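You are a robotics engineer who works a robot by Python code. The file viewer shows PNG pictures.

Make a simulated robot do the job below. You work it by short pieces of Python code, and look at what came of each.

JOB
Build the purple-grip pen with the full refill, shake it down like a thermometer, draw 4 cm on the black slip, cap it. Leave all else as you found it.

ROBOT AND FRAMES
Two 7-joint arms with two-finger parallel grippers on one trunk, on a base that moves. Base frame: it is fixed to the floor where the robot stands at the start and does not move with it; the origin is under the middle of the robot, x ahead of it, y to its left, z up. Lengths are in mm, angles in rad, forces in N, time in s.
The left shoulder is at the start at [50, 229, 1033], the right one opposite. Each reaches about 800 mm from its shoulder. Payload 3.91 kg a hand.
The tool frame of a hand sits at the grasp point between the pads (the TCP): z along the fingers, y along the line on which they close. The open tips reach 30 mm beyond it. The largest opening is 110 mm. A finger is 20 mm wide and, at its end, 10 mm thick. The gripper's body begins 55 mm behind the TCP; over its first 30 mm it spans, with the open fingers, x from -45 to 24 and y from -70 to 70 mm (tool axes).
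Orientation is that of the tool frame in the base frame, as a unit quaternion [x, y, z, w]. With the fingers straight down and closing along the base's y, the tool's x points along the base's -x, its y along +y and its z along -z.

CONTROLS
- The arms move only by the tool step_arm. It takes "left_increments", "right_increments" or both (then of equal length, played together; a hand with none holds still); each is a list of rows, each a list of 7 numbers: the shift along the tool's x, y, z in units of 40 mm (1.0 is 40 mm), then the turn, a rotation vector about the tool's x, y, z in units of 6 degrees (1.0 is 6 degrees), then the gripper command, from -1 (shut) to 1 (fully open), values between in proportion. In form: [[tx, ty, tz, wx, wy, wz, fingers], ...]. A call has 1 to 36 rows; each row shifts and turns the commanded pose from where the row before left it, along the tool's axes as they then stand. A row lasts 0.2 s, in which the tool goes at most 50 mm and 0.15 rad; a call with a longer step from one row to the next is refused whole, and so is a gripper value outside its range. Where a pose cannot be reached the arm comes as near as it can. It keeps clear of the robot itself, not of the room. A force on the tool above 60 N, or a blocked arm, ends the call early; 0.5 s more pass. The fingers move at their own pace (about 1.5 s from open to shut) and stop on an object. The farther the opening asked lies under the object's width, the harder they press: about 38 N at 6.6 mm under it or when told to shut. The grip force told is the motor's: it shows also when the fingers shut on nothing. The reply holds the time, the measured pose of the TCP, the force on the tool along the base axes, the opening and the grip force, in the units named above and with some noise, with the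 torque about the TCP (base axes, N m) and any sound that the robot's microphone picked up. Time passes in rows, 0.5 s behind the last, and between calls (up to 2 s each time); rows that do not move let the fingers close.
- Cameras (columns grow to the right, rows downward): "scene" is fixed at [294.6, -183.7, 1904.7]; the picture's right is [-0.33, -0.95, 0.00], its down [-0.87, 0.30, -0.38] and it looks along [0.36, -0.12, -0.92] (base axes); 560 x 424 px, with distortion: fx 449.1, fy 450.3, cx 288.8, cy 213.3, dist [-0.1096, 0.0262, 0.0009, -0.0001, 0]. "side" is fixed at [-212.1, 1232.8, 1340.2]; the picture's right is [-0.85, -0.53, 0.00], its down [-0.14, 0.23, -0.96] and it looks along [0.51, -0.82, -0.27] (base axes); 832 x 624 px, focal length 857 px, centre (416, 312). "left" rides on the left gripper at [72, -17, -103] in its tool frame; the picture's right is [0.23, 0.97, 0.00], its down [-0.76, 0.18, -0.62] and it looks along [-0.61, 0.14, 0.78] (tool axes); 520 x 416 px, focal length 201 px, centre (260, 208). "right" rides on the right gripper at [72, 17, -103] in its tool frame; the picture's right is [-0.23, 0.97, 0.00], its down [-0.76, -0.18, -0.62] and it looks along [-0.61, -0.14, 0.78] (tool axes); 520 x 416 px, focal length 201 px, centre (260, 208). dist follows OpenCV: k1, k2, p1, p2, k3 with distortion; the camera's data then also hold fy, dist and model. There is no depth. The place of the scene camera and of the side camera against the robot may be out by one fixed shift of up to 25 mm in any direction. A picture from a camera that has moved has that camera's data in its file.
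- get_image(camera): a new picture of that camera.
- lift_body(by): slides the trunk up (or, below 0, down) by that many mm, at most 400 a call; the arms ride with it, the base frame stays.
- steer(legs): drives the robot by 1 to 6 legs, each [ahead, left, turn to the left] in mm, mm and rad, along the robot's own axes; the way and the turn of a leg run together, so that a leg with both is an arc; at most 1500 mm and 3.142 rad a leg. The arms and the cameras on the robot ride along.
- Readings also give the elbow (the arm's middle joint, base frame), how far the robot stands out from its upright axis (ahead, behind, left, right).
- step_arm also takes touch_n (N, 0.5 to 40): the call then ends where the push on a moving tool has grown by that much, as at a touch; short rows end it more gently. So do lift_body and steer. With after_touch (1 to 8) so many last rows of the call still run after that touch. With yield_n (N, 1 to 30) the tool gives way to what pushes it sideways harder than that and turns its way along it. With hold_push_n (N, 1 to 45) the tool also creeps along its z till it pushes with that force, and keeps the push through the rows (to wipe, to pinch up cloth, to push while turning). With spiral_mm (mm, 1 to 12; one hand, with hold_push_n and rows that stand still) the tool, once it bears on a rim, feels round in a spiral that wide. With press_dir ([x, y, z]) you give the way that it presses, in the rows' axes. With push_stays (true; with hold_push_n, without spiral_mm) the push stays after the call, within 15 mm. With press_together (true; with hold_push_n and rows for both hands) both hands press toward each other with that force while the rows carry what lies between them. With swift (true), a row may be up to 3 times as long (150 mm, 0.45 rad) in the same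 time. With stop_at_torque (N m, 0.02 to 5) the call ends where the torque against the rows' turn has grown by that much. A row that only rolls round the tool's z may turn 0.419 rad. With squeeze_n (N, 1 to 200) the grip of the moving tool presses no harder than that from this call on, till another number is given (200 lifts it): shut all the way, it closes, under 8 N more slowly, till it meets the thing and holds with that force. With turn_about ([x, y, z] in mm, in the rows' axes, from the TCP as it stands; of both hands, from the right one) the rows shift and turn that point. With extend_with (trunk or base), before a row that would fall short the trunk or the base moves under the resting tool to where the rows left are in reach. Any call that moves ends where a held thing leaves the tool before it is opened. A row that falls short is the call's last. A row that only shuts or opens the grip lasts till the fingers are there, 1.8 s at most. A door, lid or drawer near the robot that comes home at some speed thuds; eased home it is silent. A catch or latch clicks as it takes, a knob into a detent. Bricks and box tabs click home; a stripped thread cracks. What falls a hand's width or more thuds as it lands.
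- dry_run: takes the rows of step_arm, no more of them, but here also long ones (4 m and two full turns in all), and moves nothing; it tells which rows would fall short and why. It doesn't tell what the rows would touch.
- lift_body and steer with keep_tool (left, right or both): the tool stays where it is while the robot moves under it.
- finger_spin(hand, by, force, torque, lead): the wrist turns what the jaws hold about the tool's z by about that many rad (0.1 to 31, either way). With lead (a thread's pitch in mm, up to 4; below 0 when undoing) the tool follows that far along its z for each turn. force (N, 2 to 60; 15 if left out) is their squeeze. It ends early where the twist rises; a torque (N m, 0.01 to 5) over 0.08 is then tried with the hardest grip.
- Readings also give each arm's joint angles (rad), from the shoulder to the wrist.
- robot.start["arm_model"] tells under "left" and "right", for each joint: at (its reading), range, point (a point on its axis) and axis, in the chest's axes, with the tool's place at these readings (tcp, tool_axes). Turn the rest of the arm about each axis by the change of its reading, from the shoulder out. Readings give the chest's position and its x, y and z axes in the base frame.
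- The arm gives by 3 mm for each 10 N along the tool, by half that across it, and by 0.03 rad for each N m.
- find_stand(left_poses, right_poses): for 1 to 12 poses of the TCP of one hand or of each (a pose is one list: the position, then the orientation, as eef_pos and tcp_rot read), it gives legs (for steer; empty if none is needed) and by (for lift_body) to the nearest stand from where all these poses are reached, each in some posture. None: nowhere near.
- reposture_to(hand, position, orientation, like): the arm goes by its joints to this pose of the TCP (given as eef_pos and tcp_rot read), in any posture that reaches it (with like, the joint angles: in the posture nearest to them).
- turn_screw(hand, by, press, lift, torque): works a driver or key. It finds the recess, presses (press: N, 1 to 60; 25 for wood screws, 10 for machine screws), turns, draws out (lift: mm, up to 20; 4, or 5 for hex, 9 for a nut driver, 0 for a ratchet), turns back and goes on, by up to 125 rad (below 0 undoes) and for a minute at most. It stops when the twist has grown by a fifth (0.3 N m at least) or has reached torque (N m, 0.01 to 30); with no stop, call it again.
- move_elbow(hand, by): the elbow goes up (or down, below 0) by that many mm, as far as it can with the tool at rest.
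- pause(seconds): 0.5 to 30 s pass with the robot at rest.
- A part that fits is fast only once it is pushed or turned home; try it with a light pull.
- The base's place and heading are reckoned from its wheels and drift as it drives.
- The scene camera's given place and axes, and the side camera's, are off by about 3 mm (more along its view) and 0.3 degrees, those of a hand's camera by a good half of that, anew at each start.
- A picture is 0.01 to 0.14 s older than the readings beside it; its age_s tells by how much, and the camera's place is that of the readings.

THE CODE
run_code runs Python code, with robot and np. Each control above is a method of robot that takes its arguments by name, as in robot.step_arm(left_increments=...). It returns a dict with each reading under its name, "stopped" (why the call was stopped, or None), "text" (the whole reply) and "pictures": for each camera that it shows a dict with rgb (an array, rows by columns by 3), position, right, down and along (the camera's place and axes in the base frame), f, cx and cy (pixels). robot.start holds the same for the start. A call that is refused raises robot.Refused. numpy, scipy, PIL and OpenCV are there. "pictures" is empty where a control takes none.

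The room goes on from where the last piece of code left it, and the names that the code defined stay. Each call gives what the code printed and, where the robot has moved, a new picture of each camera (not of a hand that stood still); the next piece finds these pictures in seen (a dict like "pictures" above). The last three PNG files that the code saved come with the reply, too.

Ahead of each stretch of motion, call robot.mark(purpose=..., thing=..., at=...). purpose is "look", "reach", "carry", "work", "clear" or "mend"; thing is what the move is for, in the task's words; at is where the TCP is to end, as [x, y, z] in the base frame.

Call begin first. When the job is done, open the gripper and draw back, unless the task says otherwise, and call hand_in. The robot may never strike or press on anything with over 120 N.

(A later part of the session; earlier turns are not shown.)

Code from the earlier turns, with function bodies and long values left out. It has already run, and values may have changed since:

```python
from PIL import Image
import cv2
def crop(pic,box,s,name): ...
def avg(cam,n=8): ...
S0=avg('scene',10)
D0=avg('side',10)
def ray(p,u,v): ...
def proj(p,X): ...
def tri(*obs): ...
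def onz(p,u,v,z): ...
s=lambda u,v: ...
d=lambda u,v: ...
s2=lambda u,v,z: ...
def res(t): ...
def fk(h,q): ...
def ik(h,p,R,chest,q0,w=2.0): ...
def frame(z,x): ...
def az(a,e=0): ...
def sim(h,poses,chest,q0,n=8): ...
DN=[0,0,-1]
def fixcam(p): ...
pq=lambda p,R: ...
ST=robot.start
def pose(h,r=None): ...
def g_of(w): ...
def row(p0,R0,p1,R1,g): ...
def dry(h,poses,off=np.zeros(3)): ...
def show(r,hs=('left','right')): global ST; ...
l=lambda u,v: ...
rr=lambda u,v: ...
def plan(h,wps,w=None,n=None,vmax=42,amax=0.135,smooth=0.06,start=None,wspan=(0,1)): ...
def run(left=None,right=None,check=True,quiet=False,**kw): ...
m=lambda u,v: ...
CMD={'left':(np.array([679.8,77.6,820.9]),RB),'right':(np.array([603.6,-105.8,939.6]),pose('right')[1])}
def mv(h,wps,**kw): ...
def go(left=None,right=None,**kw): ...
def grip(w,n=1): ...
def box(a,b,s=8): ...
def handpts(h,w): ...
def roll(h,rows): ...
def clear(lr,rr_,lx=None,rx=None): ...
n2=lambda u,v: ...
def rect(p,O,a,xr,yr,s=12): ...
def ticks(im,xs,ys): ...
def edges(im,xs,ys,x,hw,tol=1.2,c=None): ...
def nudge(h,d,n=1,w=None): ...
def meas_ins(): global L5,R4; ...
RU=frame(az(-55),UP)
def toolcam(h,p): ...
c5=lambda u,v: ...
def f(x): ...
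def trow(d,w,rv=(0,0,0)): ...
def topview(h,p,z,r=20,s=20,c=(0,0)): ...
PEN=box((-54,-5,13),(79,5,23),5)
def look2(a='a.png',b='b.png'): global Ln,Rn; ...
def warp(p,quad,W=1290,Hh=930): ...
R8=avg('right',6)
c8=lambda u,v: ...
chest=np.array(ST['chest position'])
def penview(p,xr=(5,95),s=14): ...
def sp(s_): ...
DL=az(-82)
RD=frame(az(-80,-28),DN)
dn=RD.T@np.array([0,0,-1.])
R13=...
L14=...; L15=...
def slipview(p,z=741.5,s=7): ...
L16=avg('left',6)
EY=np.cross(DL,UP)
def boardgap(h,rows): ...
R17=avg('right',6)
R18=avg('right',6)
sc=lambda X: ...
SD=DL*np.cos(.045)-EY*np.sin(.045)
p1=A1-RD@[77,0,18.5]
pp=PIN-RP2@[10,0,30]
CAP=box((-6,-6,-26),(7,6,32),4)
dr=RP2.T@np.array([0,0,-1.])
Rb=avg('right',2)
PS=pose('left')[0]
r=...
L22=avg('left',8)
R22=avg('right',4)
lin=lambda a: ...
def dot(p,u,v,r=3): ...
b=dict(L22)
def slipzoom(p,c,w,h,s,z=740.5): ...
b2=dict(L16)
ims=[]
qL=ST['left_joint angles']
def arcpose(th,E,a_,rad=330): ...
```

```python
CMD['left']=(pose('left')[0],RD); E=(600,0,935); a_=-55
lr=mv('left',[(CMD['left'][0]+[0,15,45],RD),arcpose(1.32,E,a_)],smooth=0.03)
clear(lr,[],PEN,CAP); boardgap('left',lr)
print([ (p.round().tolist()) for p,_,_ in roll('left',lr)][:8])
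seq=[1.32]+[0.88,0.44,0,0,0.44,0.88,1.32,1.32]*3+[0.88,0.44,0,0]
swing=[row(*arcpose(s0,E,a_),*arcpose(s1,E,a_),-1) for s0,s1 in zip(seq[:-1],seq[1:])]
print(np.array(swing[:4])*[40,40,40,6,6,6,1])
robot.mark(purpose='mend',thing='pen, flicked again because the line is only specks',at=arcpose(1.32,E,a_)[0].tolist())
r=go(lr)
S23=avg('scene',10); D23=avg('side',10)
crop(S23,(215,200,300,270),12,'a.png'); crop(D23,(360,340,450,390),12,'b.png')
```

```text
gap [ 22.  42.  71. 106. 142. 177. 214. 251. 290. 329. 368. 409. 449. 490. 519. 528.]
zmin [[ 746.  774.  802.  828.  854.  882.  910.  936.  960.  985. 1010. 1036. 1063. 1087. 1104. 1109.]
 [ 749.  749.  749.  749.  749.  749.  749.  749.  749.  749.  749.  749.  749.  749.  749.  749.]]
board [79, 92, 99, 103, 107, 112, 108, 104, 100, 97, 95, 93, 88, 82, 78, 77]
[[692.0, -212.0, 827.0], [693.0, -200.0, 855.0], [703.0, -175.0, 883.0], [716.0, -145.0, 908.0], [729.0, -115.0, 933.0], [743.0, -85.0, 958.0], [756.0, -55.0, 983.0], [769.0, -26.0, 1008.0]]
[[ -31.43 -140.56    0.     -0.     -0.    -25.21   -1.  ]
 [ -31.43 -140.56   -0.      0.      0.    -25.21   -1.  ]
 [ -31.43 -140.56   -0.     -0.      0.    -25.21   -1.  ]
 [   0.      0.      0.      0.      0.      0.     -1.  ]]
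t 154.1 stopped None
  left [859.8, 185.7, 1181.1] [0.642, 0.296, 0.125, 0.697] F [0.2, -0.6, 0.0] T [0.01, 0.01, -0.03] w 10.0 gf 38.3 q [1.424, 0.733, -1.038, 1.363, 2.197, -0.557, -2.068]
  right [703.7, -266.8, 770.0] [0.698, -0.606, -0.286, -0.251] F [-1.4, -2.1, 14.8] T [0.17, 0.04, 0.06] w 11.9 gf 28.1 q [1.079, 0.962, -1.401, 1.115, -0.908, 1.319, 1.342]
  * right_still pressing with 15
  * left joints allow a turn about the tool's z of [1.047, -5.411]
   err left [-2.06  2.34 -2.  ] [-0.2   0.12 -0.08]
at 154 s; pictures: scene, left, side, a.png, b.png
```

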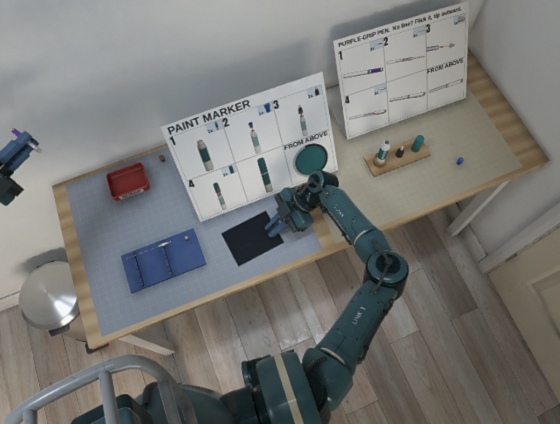

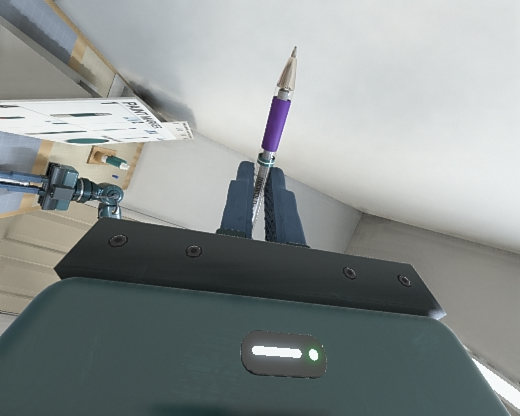

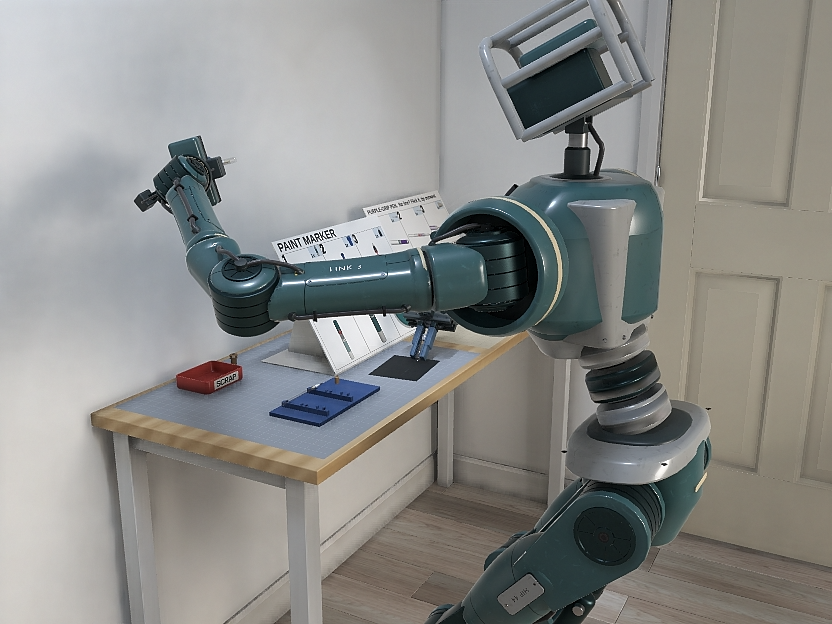

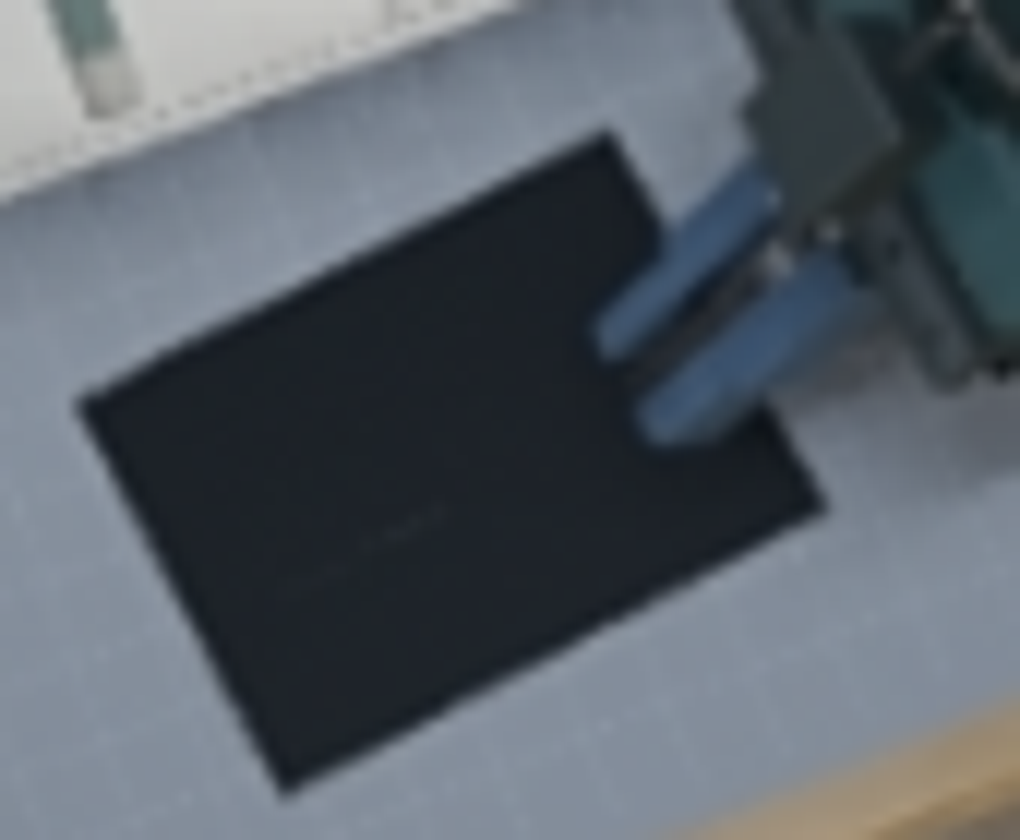

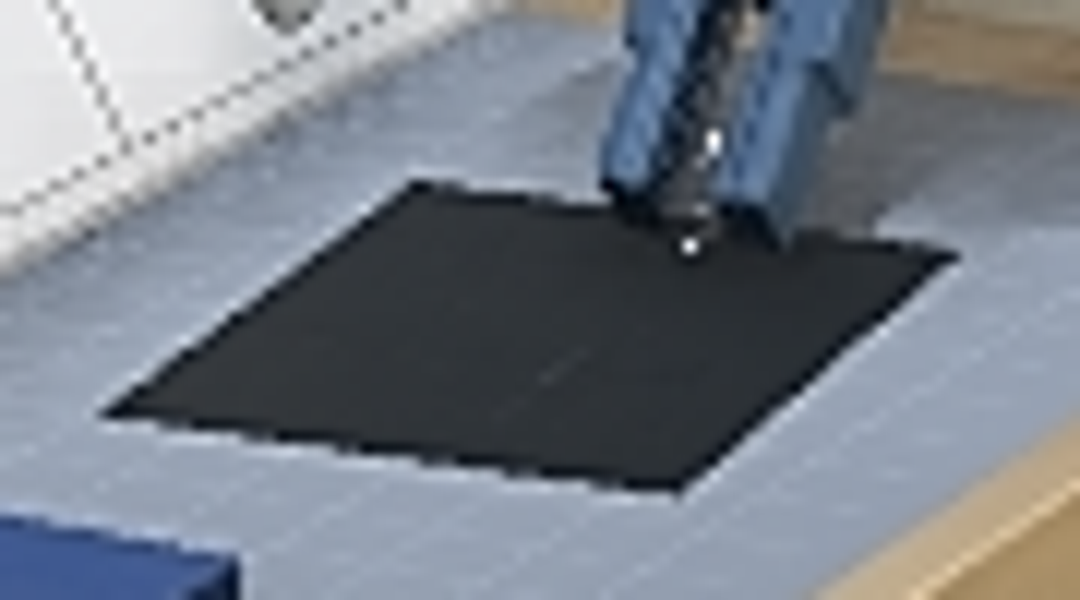

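```python
robot.mark(purpose='work',thing='pen, shaken down like a thermometer',at=list(E))
r=run(left=swing,swift=True); print(r['left_elbow'],len(swing))
def thr(h): return np.array(E,float)+[0,0,h], frame(az(a_,25*h/420),DN)
hs=[0]+[148,296,380,420,420,296,148,0,0]*4
thrust=[row(*thr(s0),*thr(s1),-1) for s0,s1 in zip(hs[:-1],hs[1:])]
sim('left',[(str(h),*thr(h)) for h in (0,148,296,420)],chest,ST['left_joint angles'])
print(robot.dry_run(left_increments=thrust)['text'])
```

```text
t 161.8 stopped None
  left [602.6, -4.2, 935.7] [0.327, 0.627, -0.326, 0.627] F [0.1, 0.0, -0.9] T [-0.01, 0.04, 0.02] w 10.0 gf 37.7 q [1.07, 0.656, -1.674, 2.231, 2.489, 0.654, -1.461]
  right [703.8, -266.6, 770.0] [0.698, -0.606, -0.286, -0.251] F [-0.9, -1.4, 14.5] T [0.12, 0.1, -0.01] w 11.9 gf 27.8 q [1.08, 0.963, -1.403, 1.117, -0.906, 1.319, 1.342]
  * right_still pressing with 15
  * left joints allow a turn about the tool's z of [2.269, -5.061]
[488.8, 446.6, 967.2] 28
left 0 [ 1.06  0.68 -1.67  2.25  2.48  0.66 -1.46] err 0.0 max 0.0 elbow [487. 455. 966.]
left 148 [ 1.36  0.67 -1.53  2.39  2.8   0.75 -1.49] err 0.0 max 0.0 elbow [ 515.  453. 1040.]
left 296 [ 2.2   0.62 -1.86  2.33  2.86  0.84 -0.86] err 0.0 max 0.0 elbow [ 482.  440. 1243.]
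left 420 [ 2.68  0.53 -2.05  2.14  2.86  0.75 -0.42] err 0.0 max 0.0 elbow [ 397.  416. 1336.]
every row is in reach
at 162 s; pictures: scene, left, side
```

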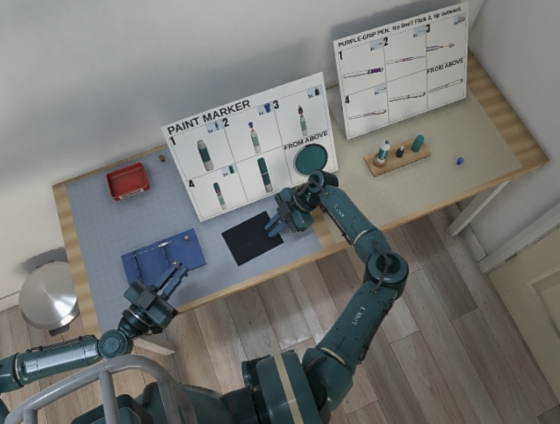

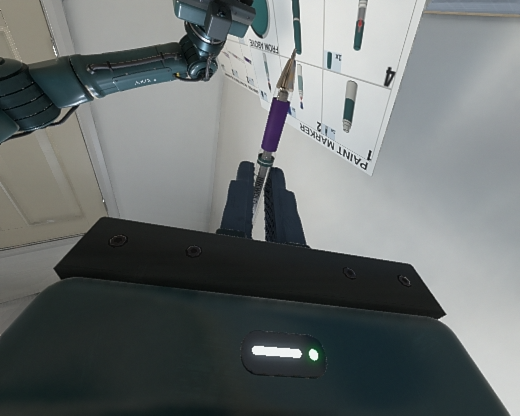

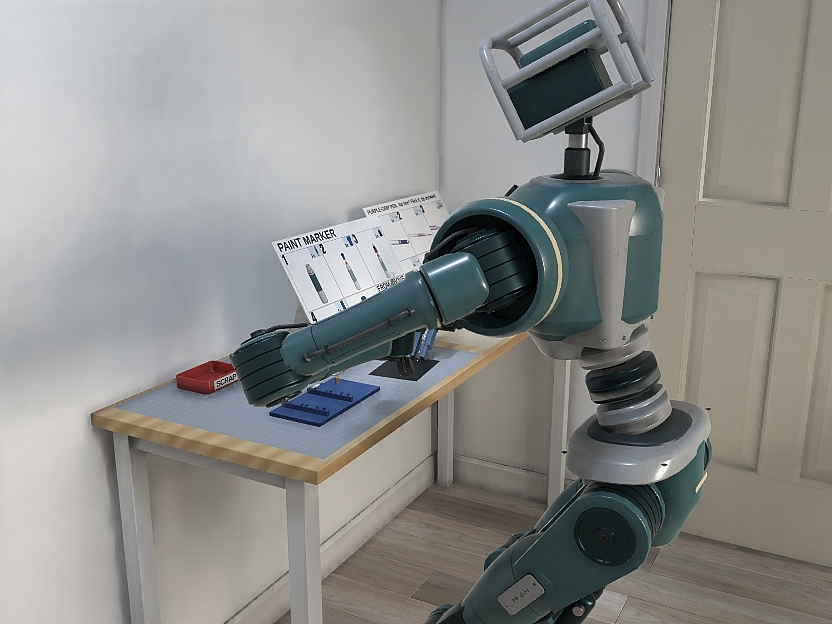

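```python
def to_slip(start):
    CMD['left']=pose('left')
    lr=mv('left',[(start+[0,15,50],RD),(start+[0,0,12],RD)],smooth=0.05)
    clear(lr,[],PEN,CAP)
    robot.mark(purpose='carry',thing='pen to the black slip',at=start.tolist())
    r=go(lr,quiet=True)
    if r is None or r['stopped']: return False
    d=start+[0,0,3]-pose('left')[0]
    robot.mark(purpose='work',thing='pen, drawing 4 cm on the black slip',at=(start+42*SD).tolist())
    r=run(left=[trow(RD.T@d/3,0)]*3+[trow(dn*0.7,0)]*11,touch_n=1.5,quiet=True)
    return bool(r['stopped'])
def stroke(L,n,F=3,pre=2):
    global Ls
    p=pose('left')[0]
    r=run(left=[trow((0,0,0),0)]*pre+[trow(RD.T@SD*L/n,0)]*n,hold_push_n=F,press_dir=dn.tolist()); print(pose('left')[0]-p)
    Ls=avg('left',8); b=dict(Ls); b['rgb']=np.clip(Ls['rgb']*2,0,255); crop(b,(240,0,360,110),8,'b.png')
START=PS.copy()
if to_slip(START):
    PS=pose('left')[0]; stroke(14,6)
```

```text
gap [238. 215. 185. 153. 118.  85.  64.  57.]
zmin [[829. 825. 821. 812. 799. 783. 758. 748.]
 [749. 749. 749. 749. 749. 749. 749. 749.]]
t 163.7 stopped None
  left [684.9, -173.0, 827.3] [0.55, 0.656, -0.333, 0.395] F [-0.9, 0.3, 0.2] T [0.0, 0.0, 0.0] w 10.0 gf 37.8 q [1.429, -0.021, -1.983, 1.274, 2.391, -0.084, -0.871]
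  * right_still pressing with 15
  * left joints allow a turn about the tool's z of [2.618, -4.189]
   err left [ 0.6  1.9 -1.5] [-0.24  0.1  -0.04]
t 165.4 stopped stopped in row 6 (left hand): the force on the tool changed by as much as was asked; the commanded pose now lies on the row's line, as far along as the tool got
  left [682.9, -174.1, 818.0] [0.55, 0.656, -0.333, 0.395] F [-0.9, -0.3, 1.8] T [0.08, -0.02, -0.01] w 10.0 gf 38.3 q [1.401, -0.028, -1.977, 1.255, 2.379, -0.084, -0.883]
  * right_still pressing with 15
  * left joints allow a turn about the tool's z of [2.618, -4.189]
  * stopped in row 6 (left hand) the force on the tool changed by as much as was asked; the commanded pose now lies on the row's line, as far along as the tool got
t 167.4 stopped None
  left [684.6, -188.6, 817.7] [0.551, 0.656, -0.332, 0.395] F [-0.2, 0.3, 2.0] T [0.0, 0.02, -0.01] w 10.0 gf 38.2 q [1.386, -0.07, -1.963, 1.194, 2.37, -0.106, -0.878]
  right [703.8, -266.6, 770.0] [0.698, -0.606, -0.286, -0.251] F [-0.3, -2.0, 14.0] T [0.15, 0.07, 0.04] w 11.9 gf 28.0 q [1.082, 0.963, -1.403, 1.119, -0.906, 1.319, 1.344]
  * right_still pressing with 15
  * left joints allow a turn about the tool's z of [2.443, -4.189]
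[  1.7 -14.5  -0.3]
at 167 s; pictures: scene, left, side, b.png
```

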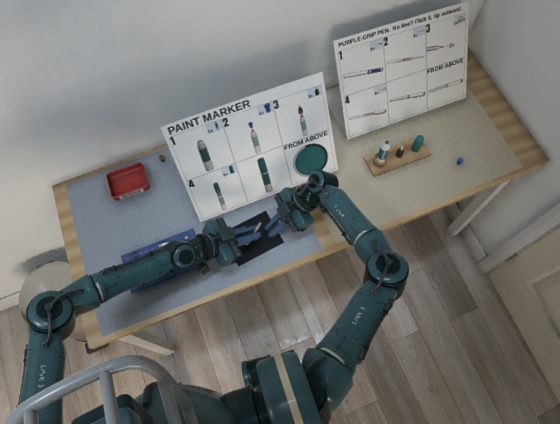

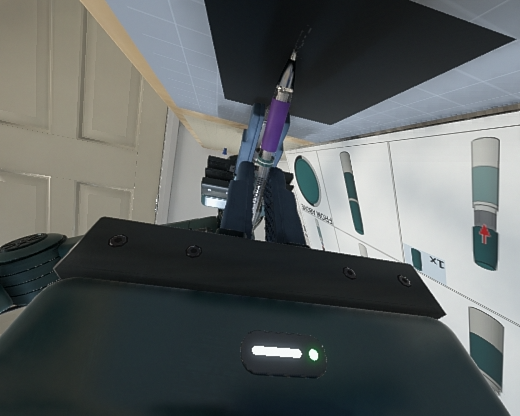

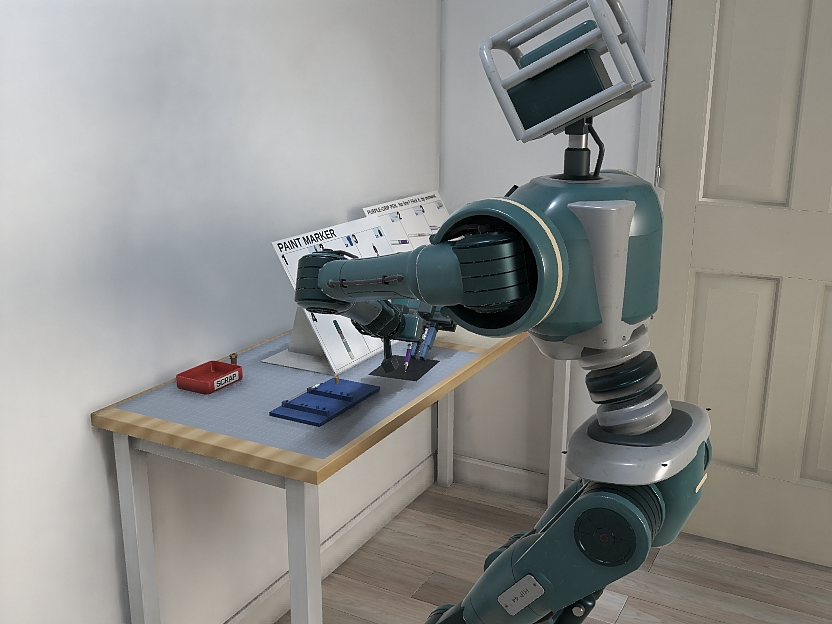

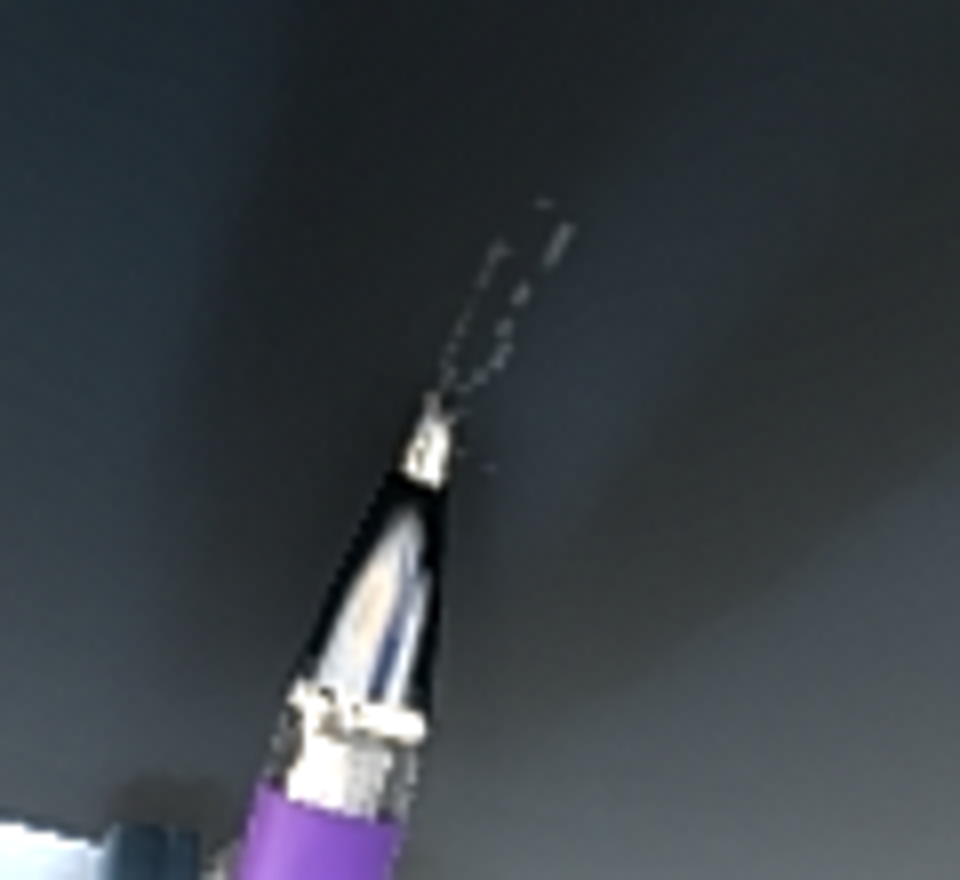

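```python
g6=lambda p:dict(p,rgb=255*(p['rgb']/255)**0.6)
Image.fromarray(np.vstack([penview(g6(L15)),penview(g6(L22)),penview(g6(Ls))])).save('a.png')
def fl(s_,B=(680,30,915),a=-55,Rr=650):
    ph=s_/Rr; return np.array(B,float)-Rr*az(a)+Rr*az(a,np.degrees(ph)), frame(az(a,np.degrees(ph)),DN)
for B,a in [((680,30,915),-55),((700,60,915),-45),((660,0,915),-65)]:
    LP=[('up',pose('left')[0]+[0,15,45],RD)]+[(str(s_),*fl(s_,B,a)) for s_ in (444,296,148,0)]
    sim('left',LP,chest,ST['left_joint angles']); dry('left',LP)
```

```text
left up [ 1.55 -0.02 -2.02  1.34  2.43 -0.07 -0.79] err 0.0 max 0.0 elbow [ 575.  252. 1078.]
left 444 [ 1.93  1.12 -1.49  2.35  2.42  0.59 -0.59] err 0.0 max 0.0 elbow [ 409.  546. 1147.]
left 296 [ 1.76  0.93 -1.68  2.3   2.32  0.63 -0.73] err 0.0 max 0.0 elbow [ 463.  513. 1128.]
left 148 [ 1.58  0.78 -1.85  2.18  2.22  0.64 -0.8 ] err 0.0 max 0.0 elbow [ 499.  481. 1088.]
left 0 [ 1.4   0.67 -1.98  1.99  2.12  0.61 -0.82] err 0.0 max 0.0 elbow [ 515.  454. 1040.]
left every row is in reach
left up [ 1.55 -0.02 -2.02  1.34  2.43 -0.07 -0.79] err 0.0 max 0.0 elbow [ 575.  252. 1078.]
left 444 [ 2.15  1.13 -1.7   2.41  2.61  0.75 -0.78] err 0.0 max 0.0 elbow [ 392.  549. 1172.]
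left 296 [ 1.93  0.94 -1.86  2.35  2.47  0.82 -0.84] err 0.0 max 0.0 elbow [ 454.  515. 1157.]
left 148 [ 1.72  0.78 -2.01  2.21  2.36  0.84 -0.87] err 0.0 max 0.0 elbow [ 498.  480. 1118.]
left 0 [ 1.51  0.65 -2.13  2.02  2.27  0.83 -0.85] err 0.0 max 0.0 elbow [ 521.  451. 1066.]
left every row is in reach
left up [ 1.55 -0.02 -2.02  1.34  2.43 -0.07 -0.79] err 0.0 max 0.0 elbow [ 575.  252. 1078.]
left 444 [ 1.56  1.02 -1.11  2.27  2.24  0.37 -0.45] err 0.0 max 0.0 elbow [ 443.  531. 1099.]
left 296 [ 1.47  0.87 -1.36  2.24  2.18  0.38 -0.65] err 0.0 max 0.0 elbow [ 479.  501. 1074.]
left 148 [ 1.33  0.75 -1.56  2.13  2.08  0.36 -0.76] err 0.0 max 0.0 elbow [ 498.  473. 1034.]
left 0 [ 1.16  0.67 -1.69  1.95  1.93  0.3  -0.78] err 0.0 max 0.0 elbow [499. 453. 987.]
left every row is in reach
at 167 s; pictures: scene, side, a.png
```

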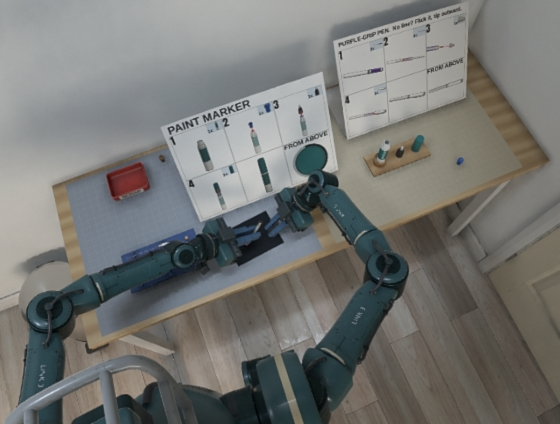

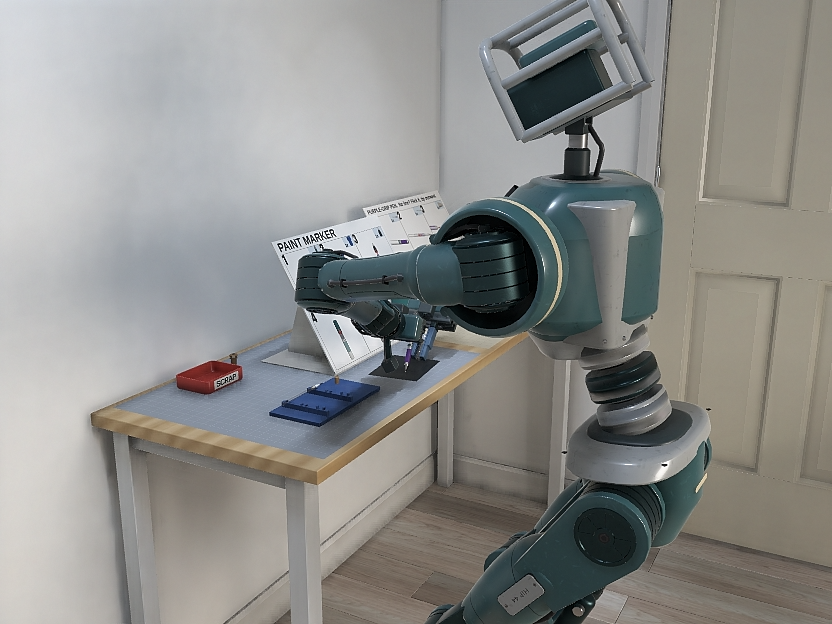

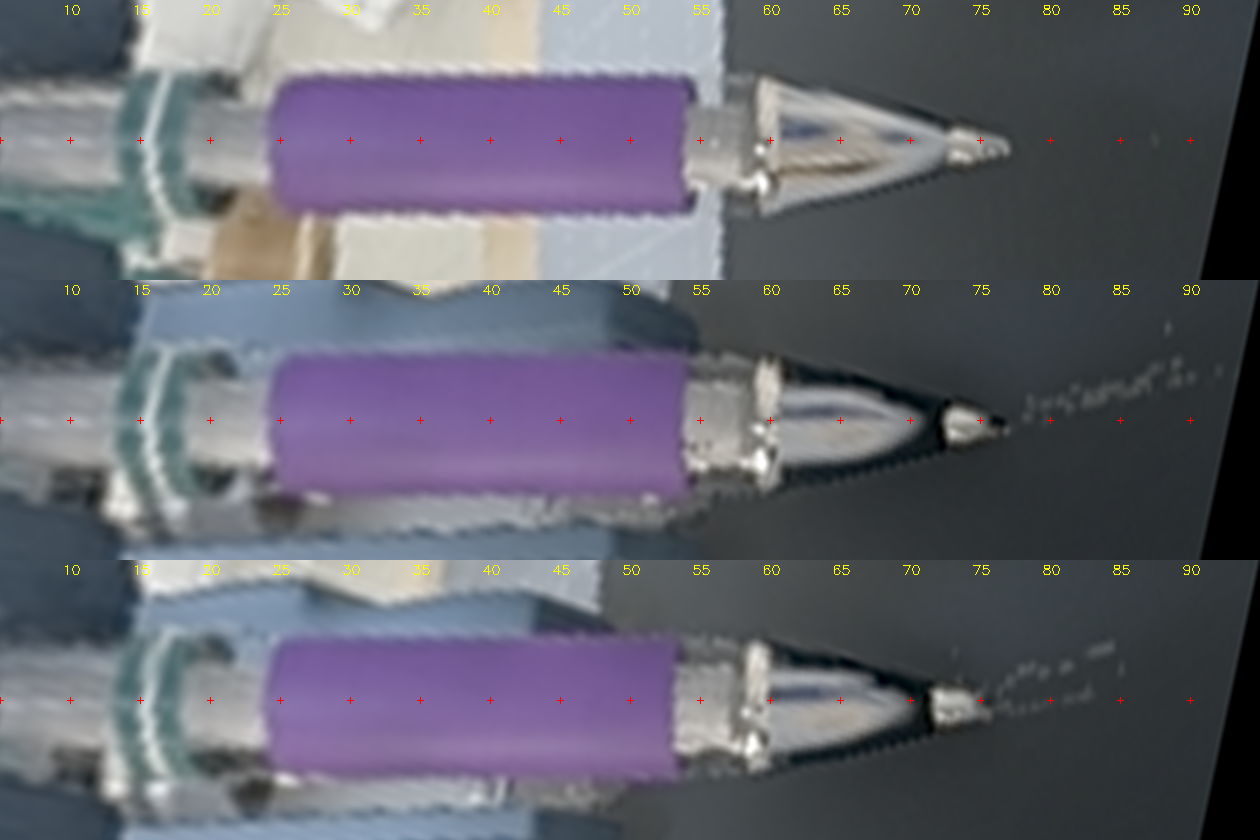

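```python
CMD['left']=(pose('left')[0],RD)
lr=mv('left',[(CMD['left'][0]+[0,15,45],RD),fl(447)],smooth=0.03)
robot.mark(purpose='mend',thing='pen, flicked again because the line is only specks',at=fl(447)[0].tolist())
r=go(lr,quiet=True); La=avg('left',4)
def flrows(seq): return [row(*fl(s0),*fl(s1),-1) for s0,s1 in zip(seq[:-1],seq[1:])]
robot.mark(purpose='work',thing='pen, shaken down like a thermometer',at=fl(0)[0].tolist())
rows=flrows([447]+[298,149,0,0,130,260,370,447,447]*3+[298,149,0,0]); print(len(rows))
r=run(left=rows,swift=True)
Lb=avg('left',4); Image.fromarray(np.vstack([penview(L14),penview(La),penview(Lb)])).save('a.png')
```

```text
t 171.5 stopped None
  left [592.7, 155.0, 1323.5] [0.195, 0.379, -0.42, 0.802] F [0.1, -0.2, -0.1] T [-0.07, -0.02, -0.01] w 10.0 gf 37.7 q [1.89, 1.134, -1.456, 2.365, 2.412, 0.581, -0.583]
  * right_still pressing with 15
  * left joints allow a turn about the tool's z of [2.967, -4.189]
   err left [-2.56  3.98 -4.09] [-0.33  0.16 -0.13]
31
t 178.1 stopped None
  left [677.4, 29.5, 912.6] [0.326, 0.627, -0.327, 0.628] F [-0.5, 1.0, 0.1] T [-0.02, 0.0, -0.02] w 10.0 gf 37.5 q [1.381, 0.658, -1.983, 1.995, 2.122, 0.623, -0.829]
  right [703.9, -266.7, 770.0] [0.698, -0.607, -0.287, -0.251] F [-1.0, -0.9, 14.6] T [0.21, 0.01, 0.07] w 11.8 gf 27.5 q [1.082, 0.96, -1.407, 1.112, -0.901, 1.321, 1.34]
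  * right_still pressing with 15
  * left joints allow a turn about the tool's z of [2.443, -4.887]
at 178 s; pictures: scene, left, side, a.png
```

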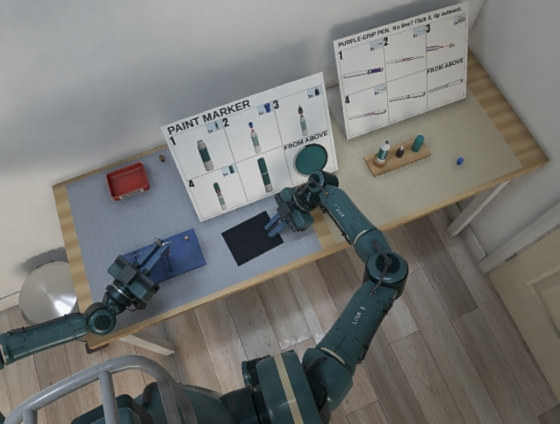

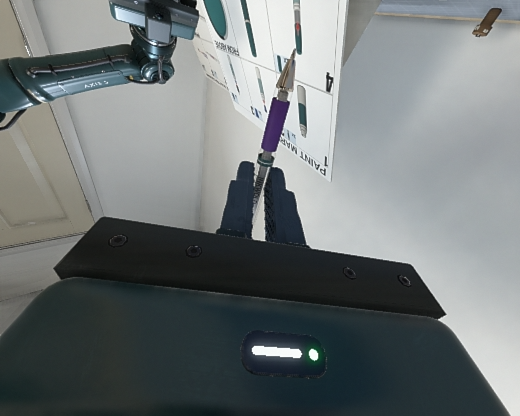

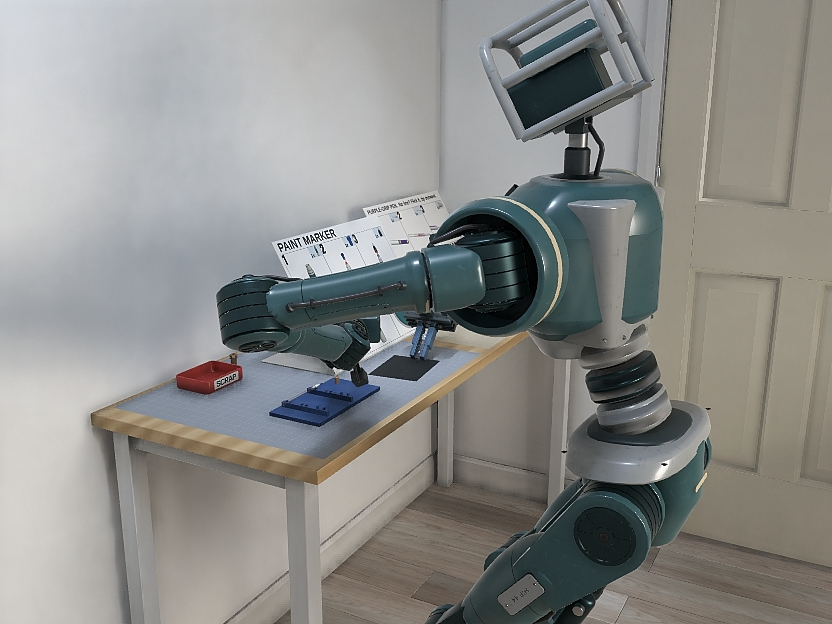

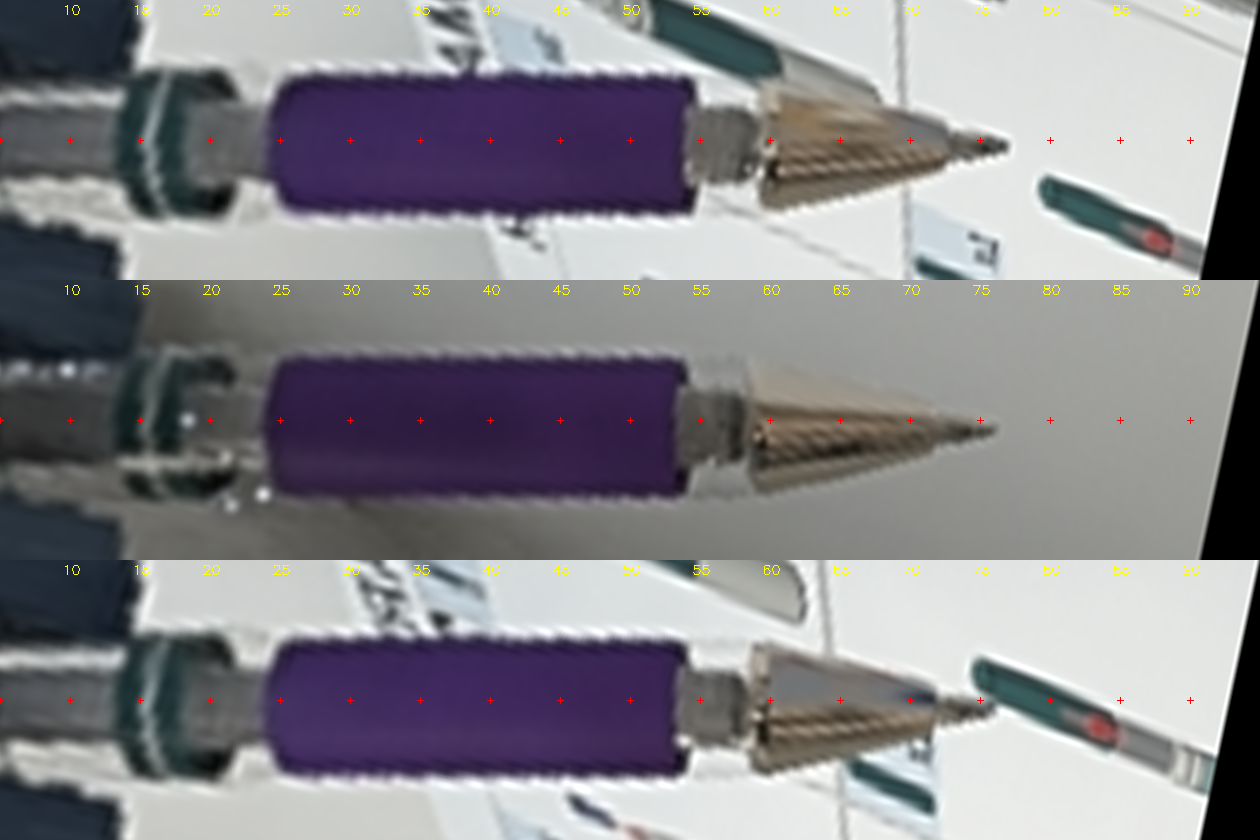

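```python
rows=flrows([0]+[149,298,298,149,0]*7+[0])
r=run(left=rows,swift=True,quiet=True)
if not r['stopped'] and to_slip(START+[0,0,1]):
    PS=pose('left')[0]; stroke(14,6)
```

```text
Traceback (most recent call last):
  File "code68", line 3, in <module>
    r=run(left=rows,swift=True,quiet=True)
  File "code12", line 36, in run
    t=robot.dry_run(**a)['text']
      ~~~~~~~~~~~~~^^^^^
Refused: row 34 goes too far
at 178 s; pictures: scene, side
```

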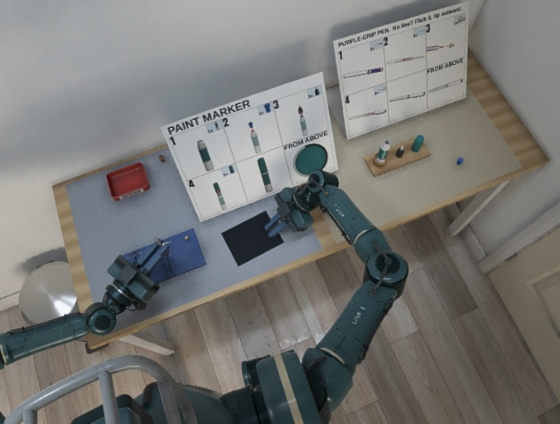

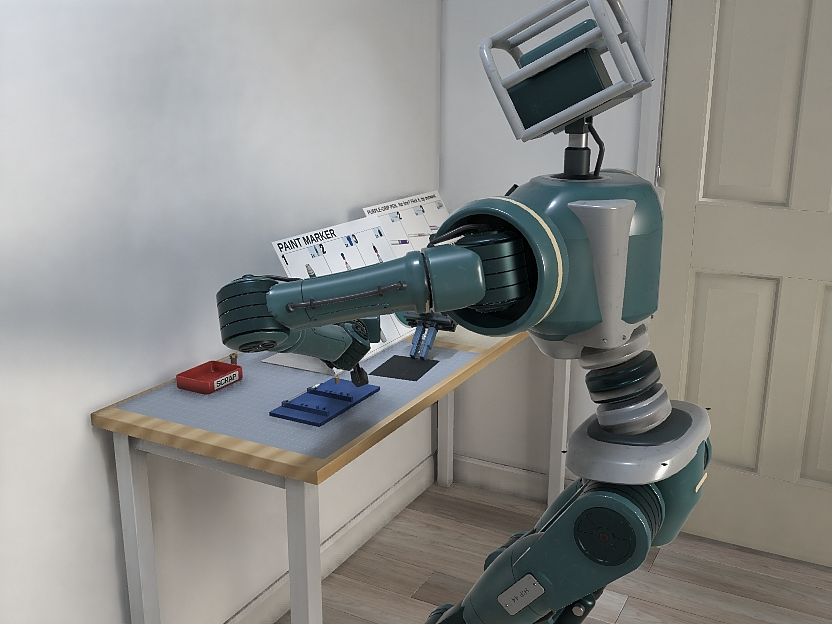

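```python
rows=flrows([0]+[149,298,298,149,0]*6+[0])
r=run(left=rows,swift=True,quiet=True)
if r is not None and not r['stopped'] and to_slip(START+[0,0,2]):
    PS=pose('left')[0]; stroke(14,6)
```

```text
t 184.7 stopped None
  left [673.2, 14.3, 906.3] [0.325, 0.626, -0.328, 0.628] F [0.3, -0.1, 1.1] T [0.03, 0.0, 0.0] w 10.0 gf 37.9 q [1.374, 0.609, -1.997, 1.979, 2.145, 0.658, -0.85]
  * right_still pressing with 15
  * left joints allow a turn about the tool's z of [2.443, -4.887]
gap [233. 212. 183. 154. 119.  86.  65.  58.]
zmin [[801. 802. 804. 801. 794. 784. 760. 750.]
 [749. 749. 749. 749. 749. 749. 749. 749.]]
t 186.6 stopped None
  left [688.1, -157.9, 836.9] [0.551, 0.657, -0.332, 0.394] F [1.0, 0.5, -0.3] T [-0.03, -0.02, 0.04] w 10.0 gf 37.8 q [1.456, 0.023, -1.977, 1.318, 2.351, -0.094, -0.826]
  * right_still pressing with 15
  * left joints allow a turn about the tool's z of [2.618, -4.189]
   err left [ 3.8 17.   6.1] [-0.02  0.12 -0.04]
t 189.7 stopped stopped in row 11 (left hand): the force on the tool changed by as much as was asked; the commanded pose now lies on the row's line, as far along as the tool got
  left [688.2, -174.4, 817.4] [0.551, 0.657, -0.332, 0.394] F [-0.5, -0.1, 0.5] T [0.02, 0.02, 0.01] w 10.0 gf 38.3 q [1.386, -0.028, -1.955, 1.23, 2.321, -0.11, -0.845]
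  * right_still pressing with 15
  * left joints allow a turn about the tool's z of [2.443, -4.189]
  * stopped in row 11 (left hand) the force on the tool changed by as much as was asked; the commanded pose now lies on the row's line, as far along as the tool got
t 191.8 stopped None
  left [689.7, -189.0, 817.2] [0.551, 0.658, -0.331, 0.393] F [-0.4, -0.3, 3.7] T [0.12, 0.02, 0.01] w 10.0 gf 38.2 q [1.368, -0.075, -1.939, 1.168, 2.314, -0.133, -0.841]
  right [703.8, -267.3, 769.4] [0.698, -0.607, -0.286, -0.251] F [-0.9, -0.9, 13.3] T [0.13, 0.01, -0.01] w 11.8 gf 28.1 q [1.079, 0.958, -1.4, 1.11, -0.906, 1.325, 1.342]
  * right_still pressing with 15
  * left joints allow a turn about the tool's z of [2.443, -4.189]
[  1.5 -14.6  -0.2]
at 192 s; pictures: scene, left, side, b.png
```

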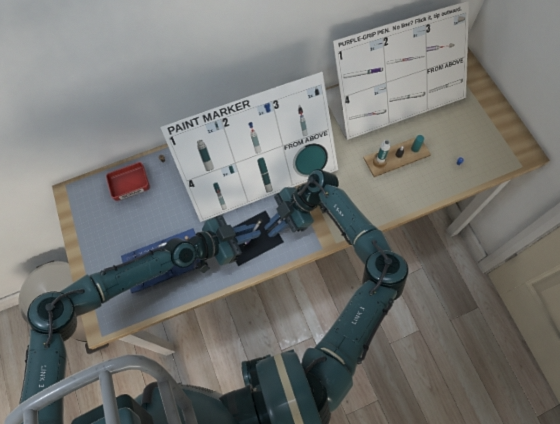

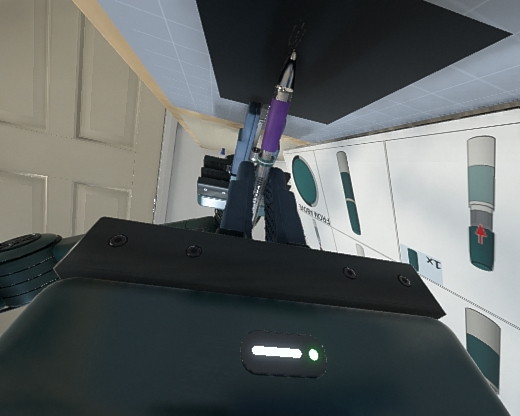

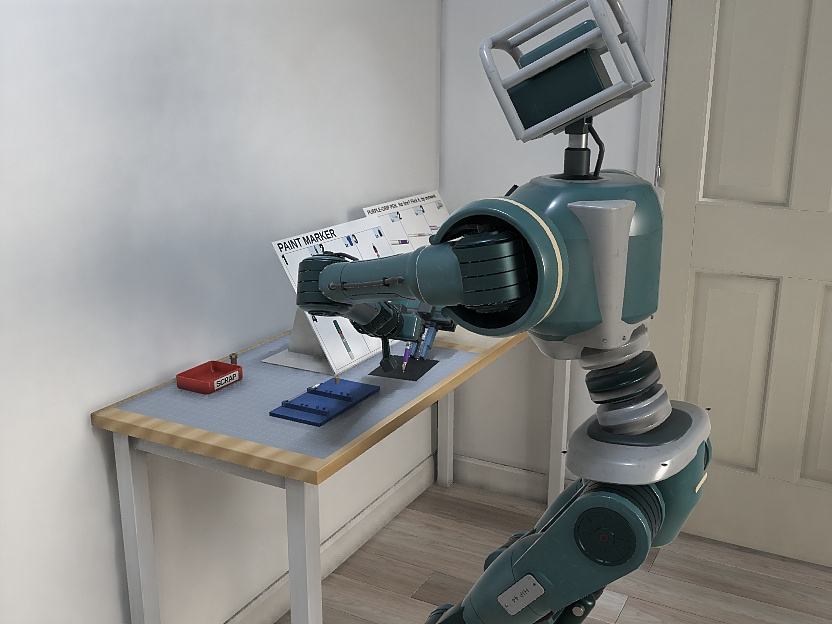

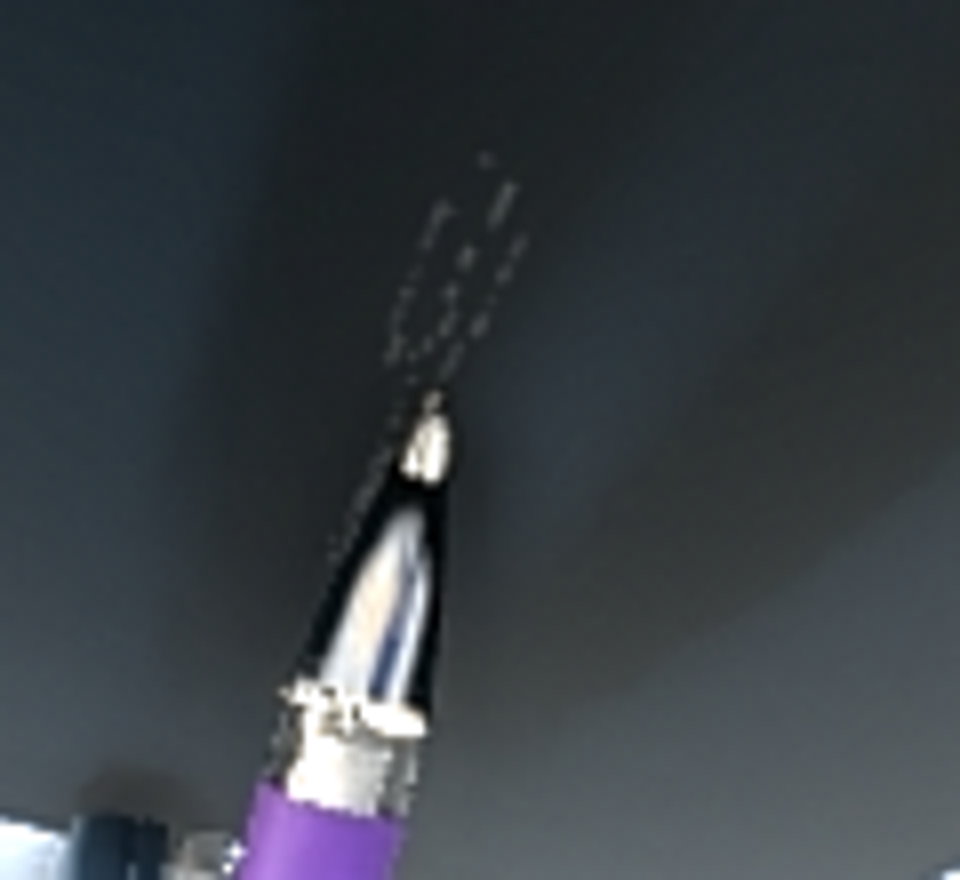

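```python
Lz=avg('left',30); g=Lz['rgb'].mean(2)
print(np.round(g[17:50,286:309]).astype(int))
crop(np.clip((Lz['rgb']-12)*6,0,255),(278,12,318,72),16,'a.png')
im=Image.fromarray(np.clip((Lz['rgb']-12)*6,0,255).astype(np.uint8)).crop((278,12,318,72)).resize((640,960),Image.NEAREST); im.save('a.png')
for v in range(20,34): 
    u=np.argmin(np.diff(g[v,190:215]))+190; print(v,u,np.round(g[v,u-3:u+5]))
```

```text
[[16 16 16 16 16 16 16 16 17 16 16 17 17 16 17 17 17 17 17 17 17 18 18]
 [16 16 16 16 16 16 16 16 17 17 17 17 17 16 17 16 17 17 18 17 17 18 18]
 [16 16 16 16 16 16 16 16 17 17 17 17 17 19 27 21 17 17 17 17 18 18 18]
 [16 16 16 16 16 16 16 17 17 17 17 17 17 19 26 23 19 17 18 18 18 18 18]
 [16 16 16 16 16 17 16 17 17 17 17 17 17 16 17 17 17 17 17 17 18 18 18]
 [16 16 16 16 17 17 17 17 17 17 17 17 17 17 17 17 17 23 19 17 18 18 18]
 [16 16 16 16 17 17 17 17 17 17 17 17 17 17 17 16 23 39 27 18 18 18 18]
 [16 16 16 17 17 17 17 17 17 19 18 17 17 17 17 17 29 37 21 17 18 18 19]
 [16 16 17 17 17 17 17 16 23 27 20 17 17 17 16 21 35 29 17 17 18 18 18]
 [16 16 17 17 17 17 17 18 31 32 26 19 18 17 17 27 36 22 17 18 18 19 19]
 [17 17 17 17 17 17 16 21 32 24 17 18 18 17 19 30 29 17 18 18 19 19 18]
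 [17 17 17 17 17 17 16 23 27 17 17 18 18 18 18 24 20 17 18 18 18 19 19]
 [17 17 17 17 17 16 19 27 22 17 18 17 18 17 17 18 18 18 22 24 20 19 19]
 [17 17 17 17 17 17 23 30 20 17 18 17 23 17 17 18 18 19 29 28 19 19 19]
 [17 17 17 17 17 17 20 21 17 17 17 23 38 26 18 18 18 23 31 22 19 19 20]
 [17 17 17 18 17 17 19 18 18 18 18 30 36 22 18 18 18 22 24 19 19 20 20]
 [17 17 18 18 18 20 22 18 18 18 17 24 26 18 18 18 24 29 20 19 19 20 21]
 [17 17 18 18 19 24 21 18 18 18 17 18 18 19 19 20 32 31 19 19 20 20 21]
 [17 17 18 17 19 20 19 18 17 19 26 21 18 19 18 19 25 22 19 20 20 20 21]
 [17 18 17 19 31 27 18 18 18 26 38 23 19 19 18 20 19 19 20 20 21 21 22]
 [18 18 17 19 26 21 17 18 18 23 29 18 18 19 21 26 21 20 20 20 21 22 23]
 [17 17 17 24 23 17 17 18 18 18 25 19 18 18 20 22 20 20 21 21 21 22 23]
 [17 17 19 29 23 17 18 19 17 22 31 22 18 24 29 21 20 21 21 22 22 23 23]
 [18 18 21 25 18 18 19 18 20 32 28 18 19 33 34 21 20 21 22 23 23 24 24]
 [17 17 21 27 18 18 18 19 22 36 24 17 22 35 27 20 21 22 23 23 24 24 24]
 [18 16 19 34 28 18 20 29 23 21 19 21 19 22 20 20 21 22 23 24 24 24 25]
 [17 17 22 33 22 20 22 32 21 17 26 29 20 19 20 21 21 23 24 24 24 25 26]
 [17 19 30 30 20 30 22 19 17 18 29 25 19 20 21 22 22 23 24 24 25 25 26]
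 [17 17 24 22 16 20 17 17 18 25 31 21 19 20 21 22 23 24 24 24 25 25 26]
 [18 17 17 17 17 18 17 17 19 29 25 19 20 21 21 22 24 24 24 25 25 25 26]
 [18 17 17 18 20 28 19 16 20 23 19 19 20 21 22 23 24 24 25 25 25 26 27]
 [17 17 17 17 17 17 15 16 21 13 18 19 20 21 22 23 24 24 25 26 26 26 27]
 [16 17 17 17 17 15 16 35 54 23 16 19 21 21 22 23 24 25 25 26 26 27 27]]
20 200 [140. 140. 144. 121.  37.  22.  27.  27.]
21 200 [140. 139. 143. 155.  53.  20.  27.  27.]
22 200 [140. 139. 141. 152.  75.  24.  25.  27.]
23 201 [139. 140. 147.  98.  31.  24.  27.  27.]
24 201 [139. 140. 144. 121.  38.  23.  27.  27.]
25 201 [139. 139. 143. 155.  53.  21.  27.  28.]
26 201 [140. 139. 141. 151.  75.  25.  27.  28.]
27 202 [139. 140. 147.  98.  31.  25.  28.  28.]
28 202 [139. 140. 144. 121.  38.  23.  28.  28.]
29 202 [139. 139. 143. 155.  53.  21.  28.  28.]
30 202 [145. 141. 141. 151.  74.  24.  26.  28.]
31 203 [148. 148. 151. 102.  31.  25.  28.  28.]
32 203 [140. 146. 155. 150.  48.  23.  29.  29.]
33 203 [140. 140. 144. 159.  54.  21.  29.  29.]
at 192 s; pictures: a.png
```

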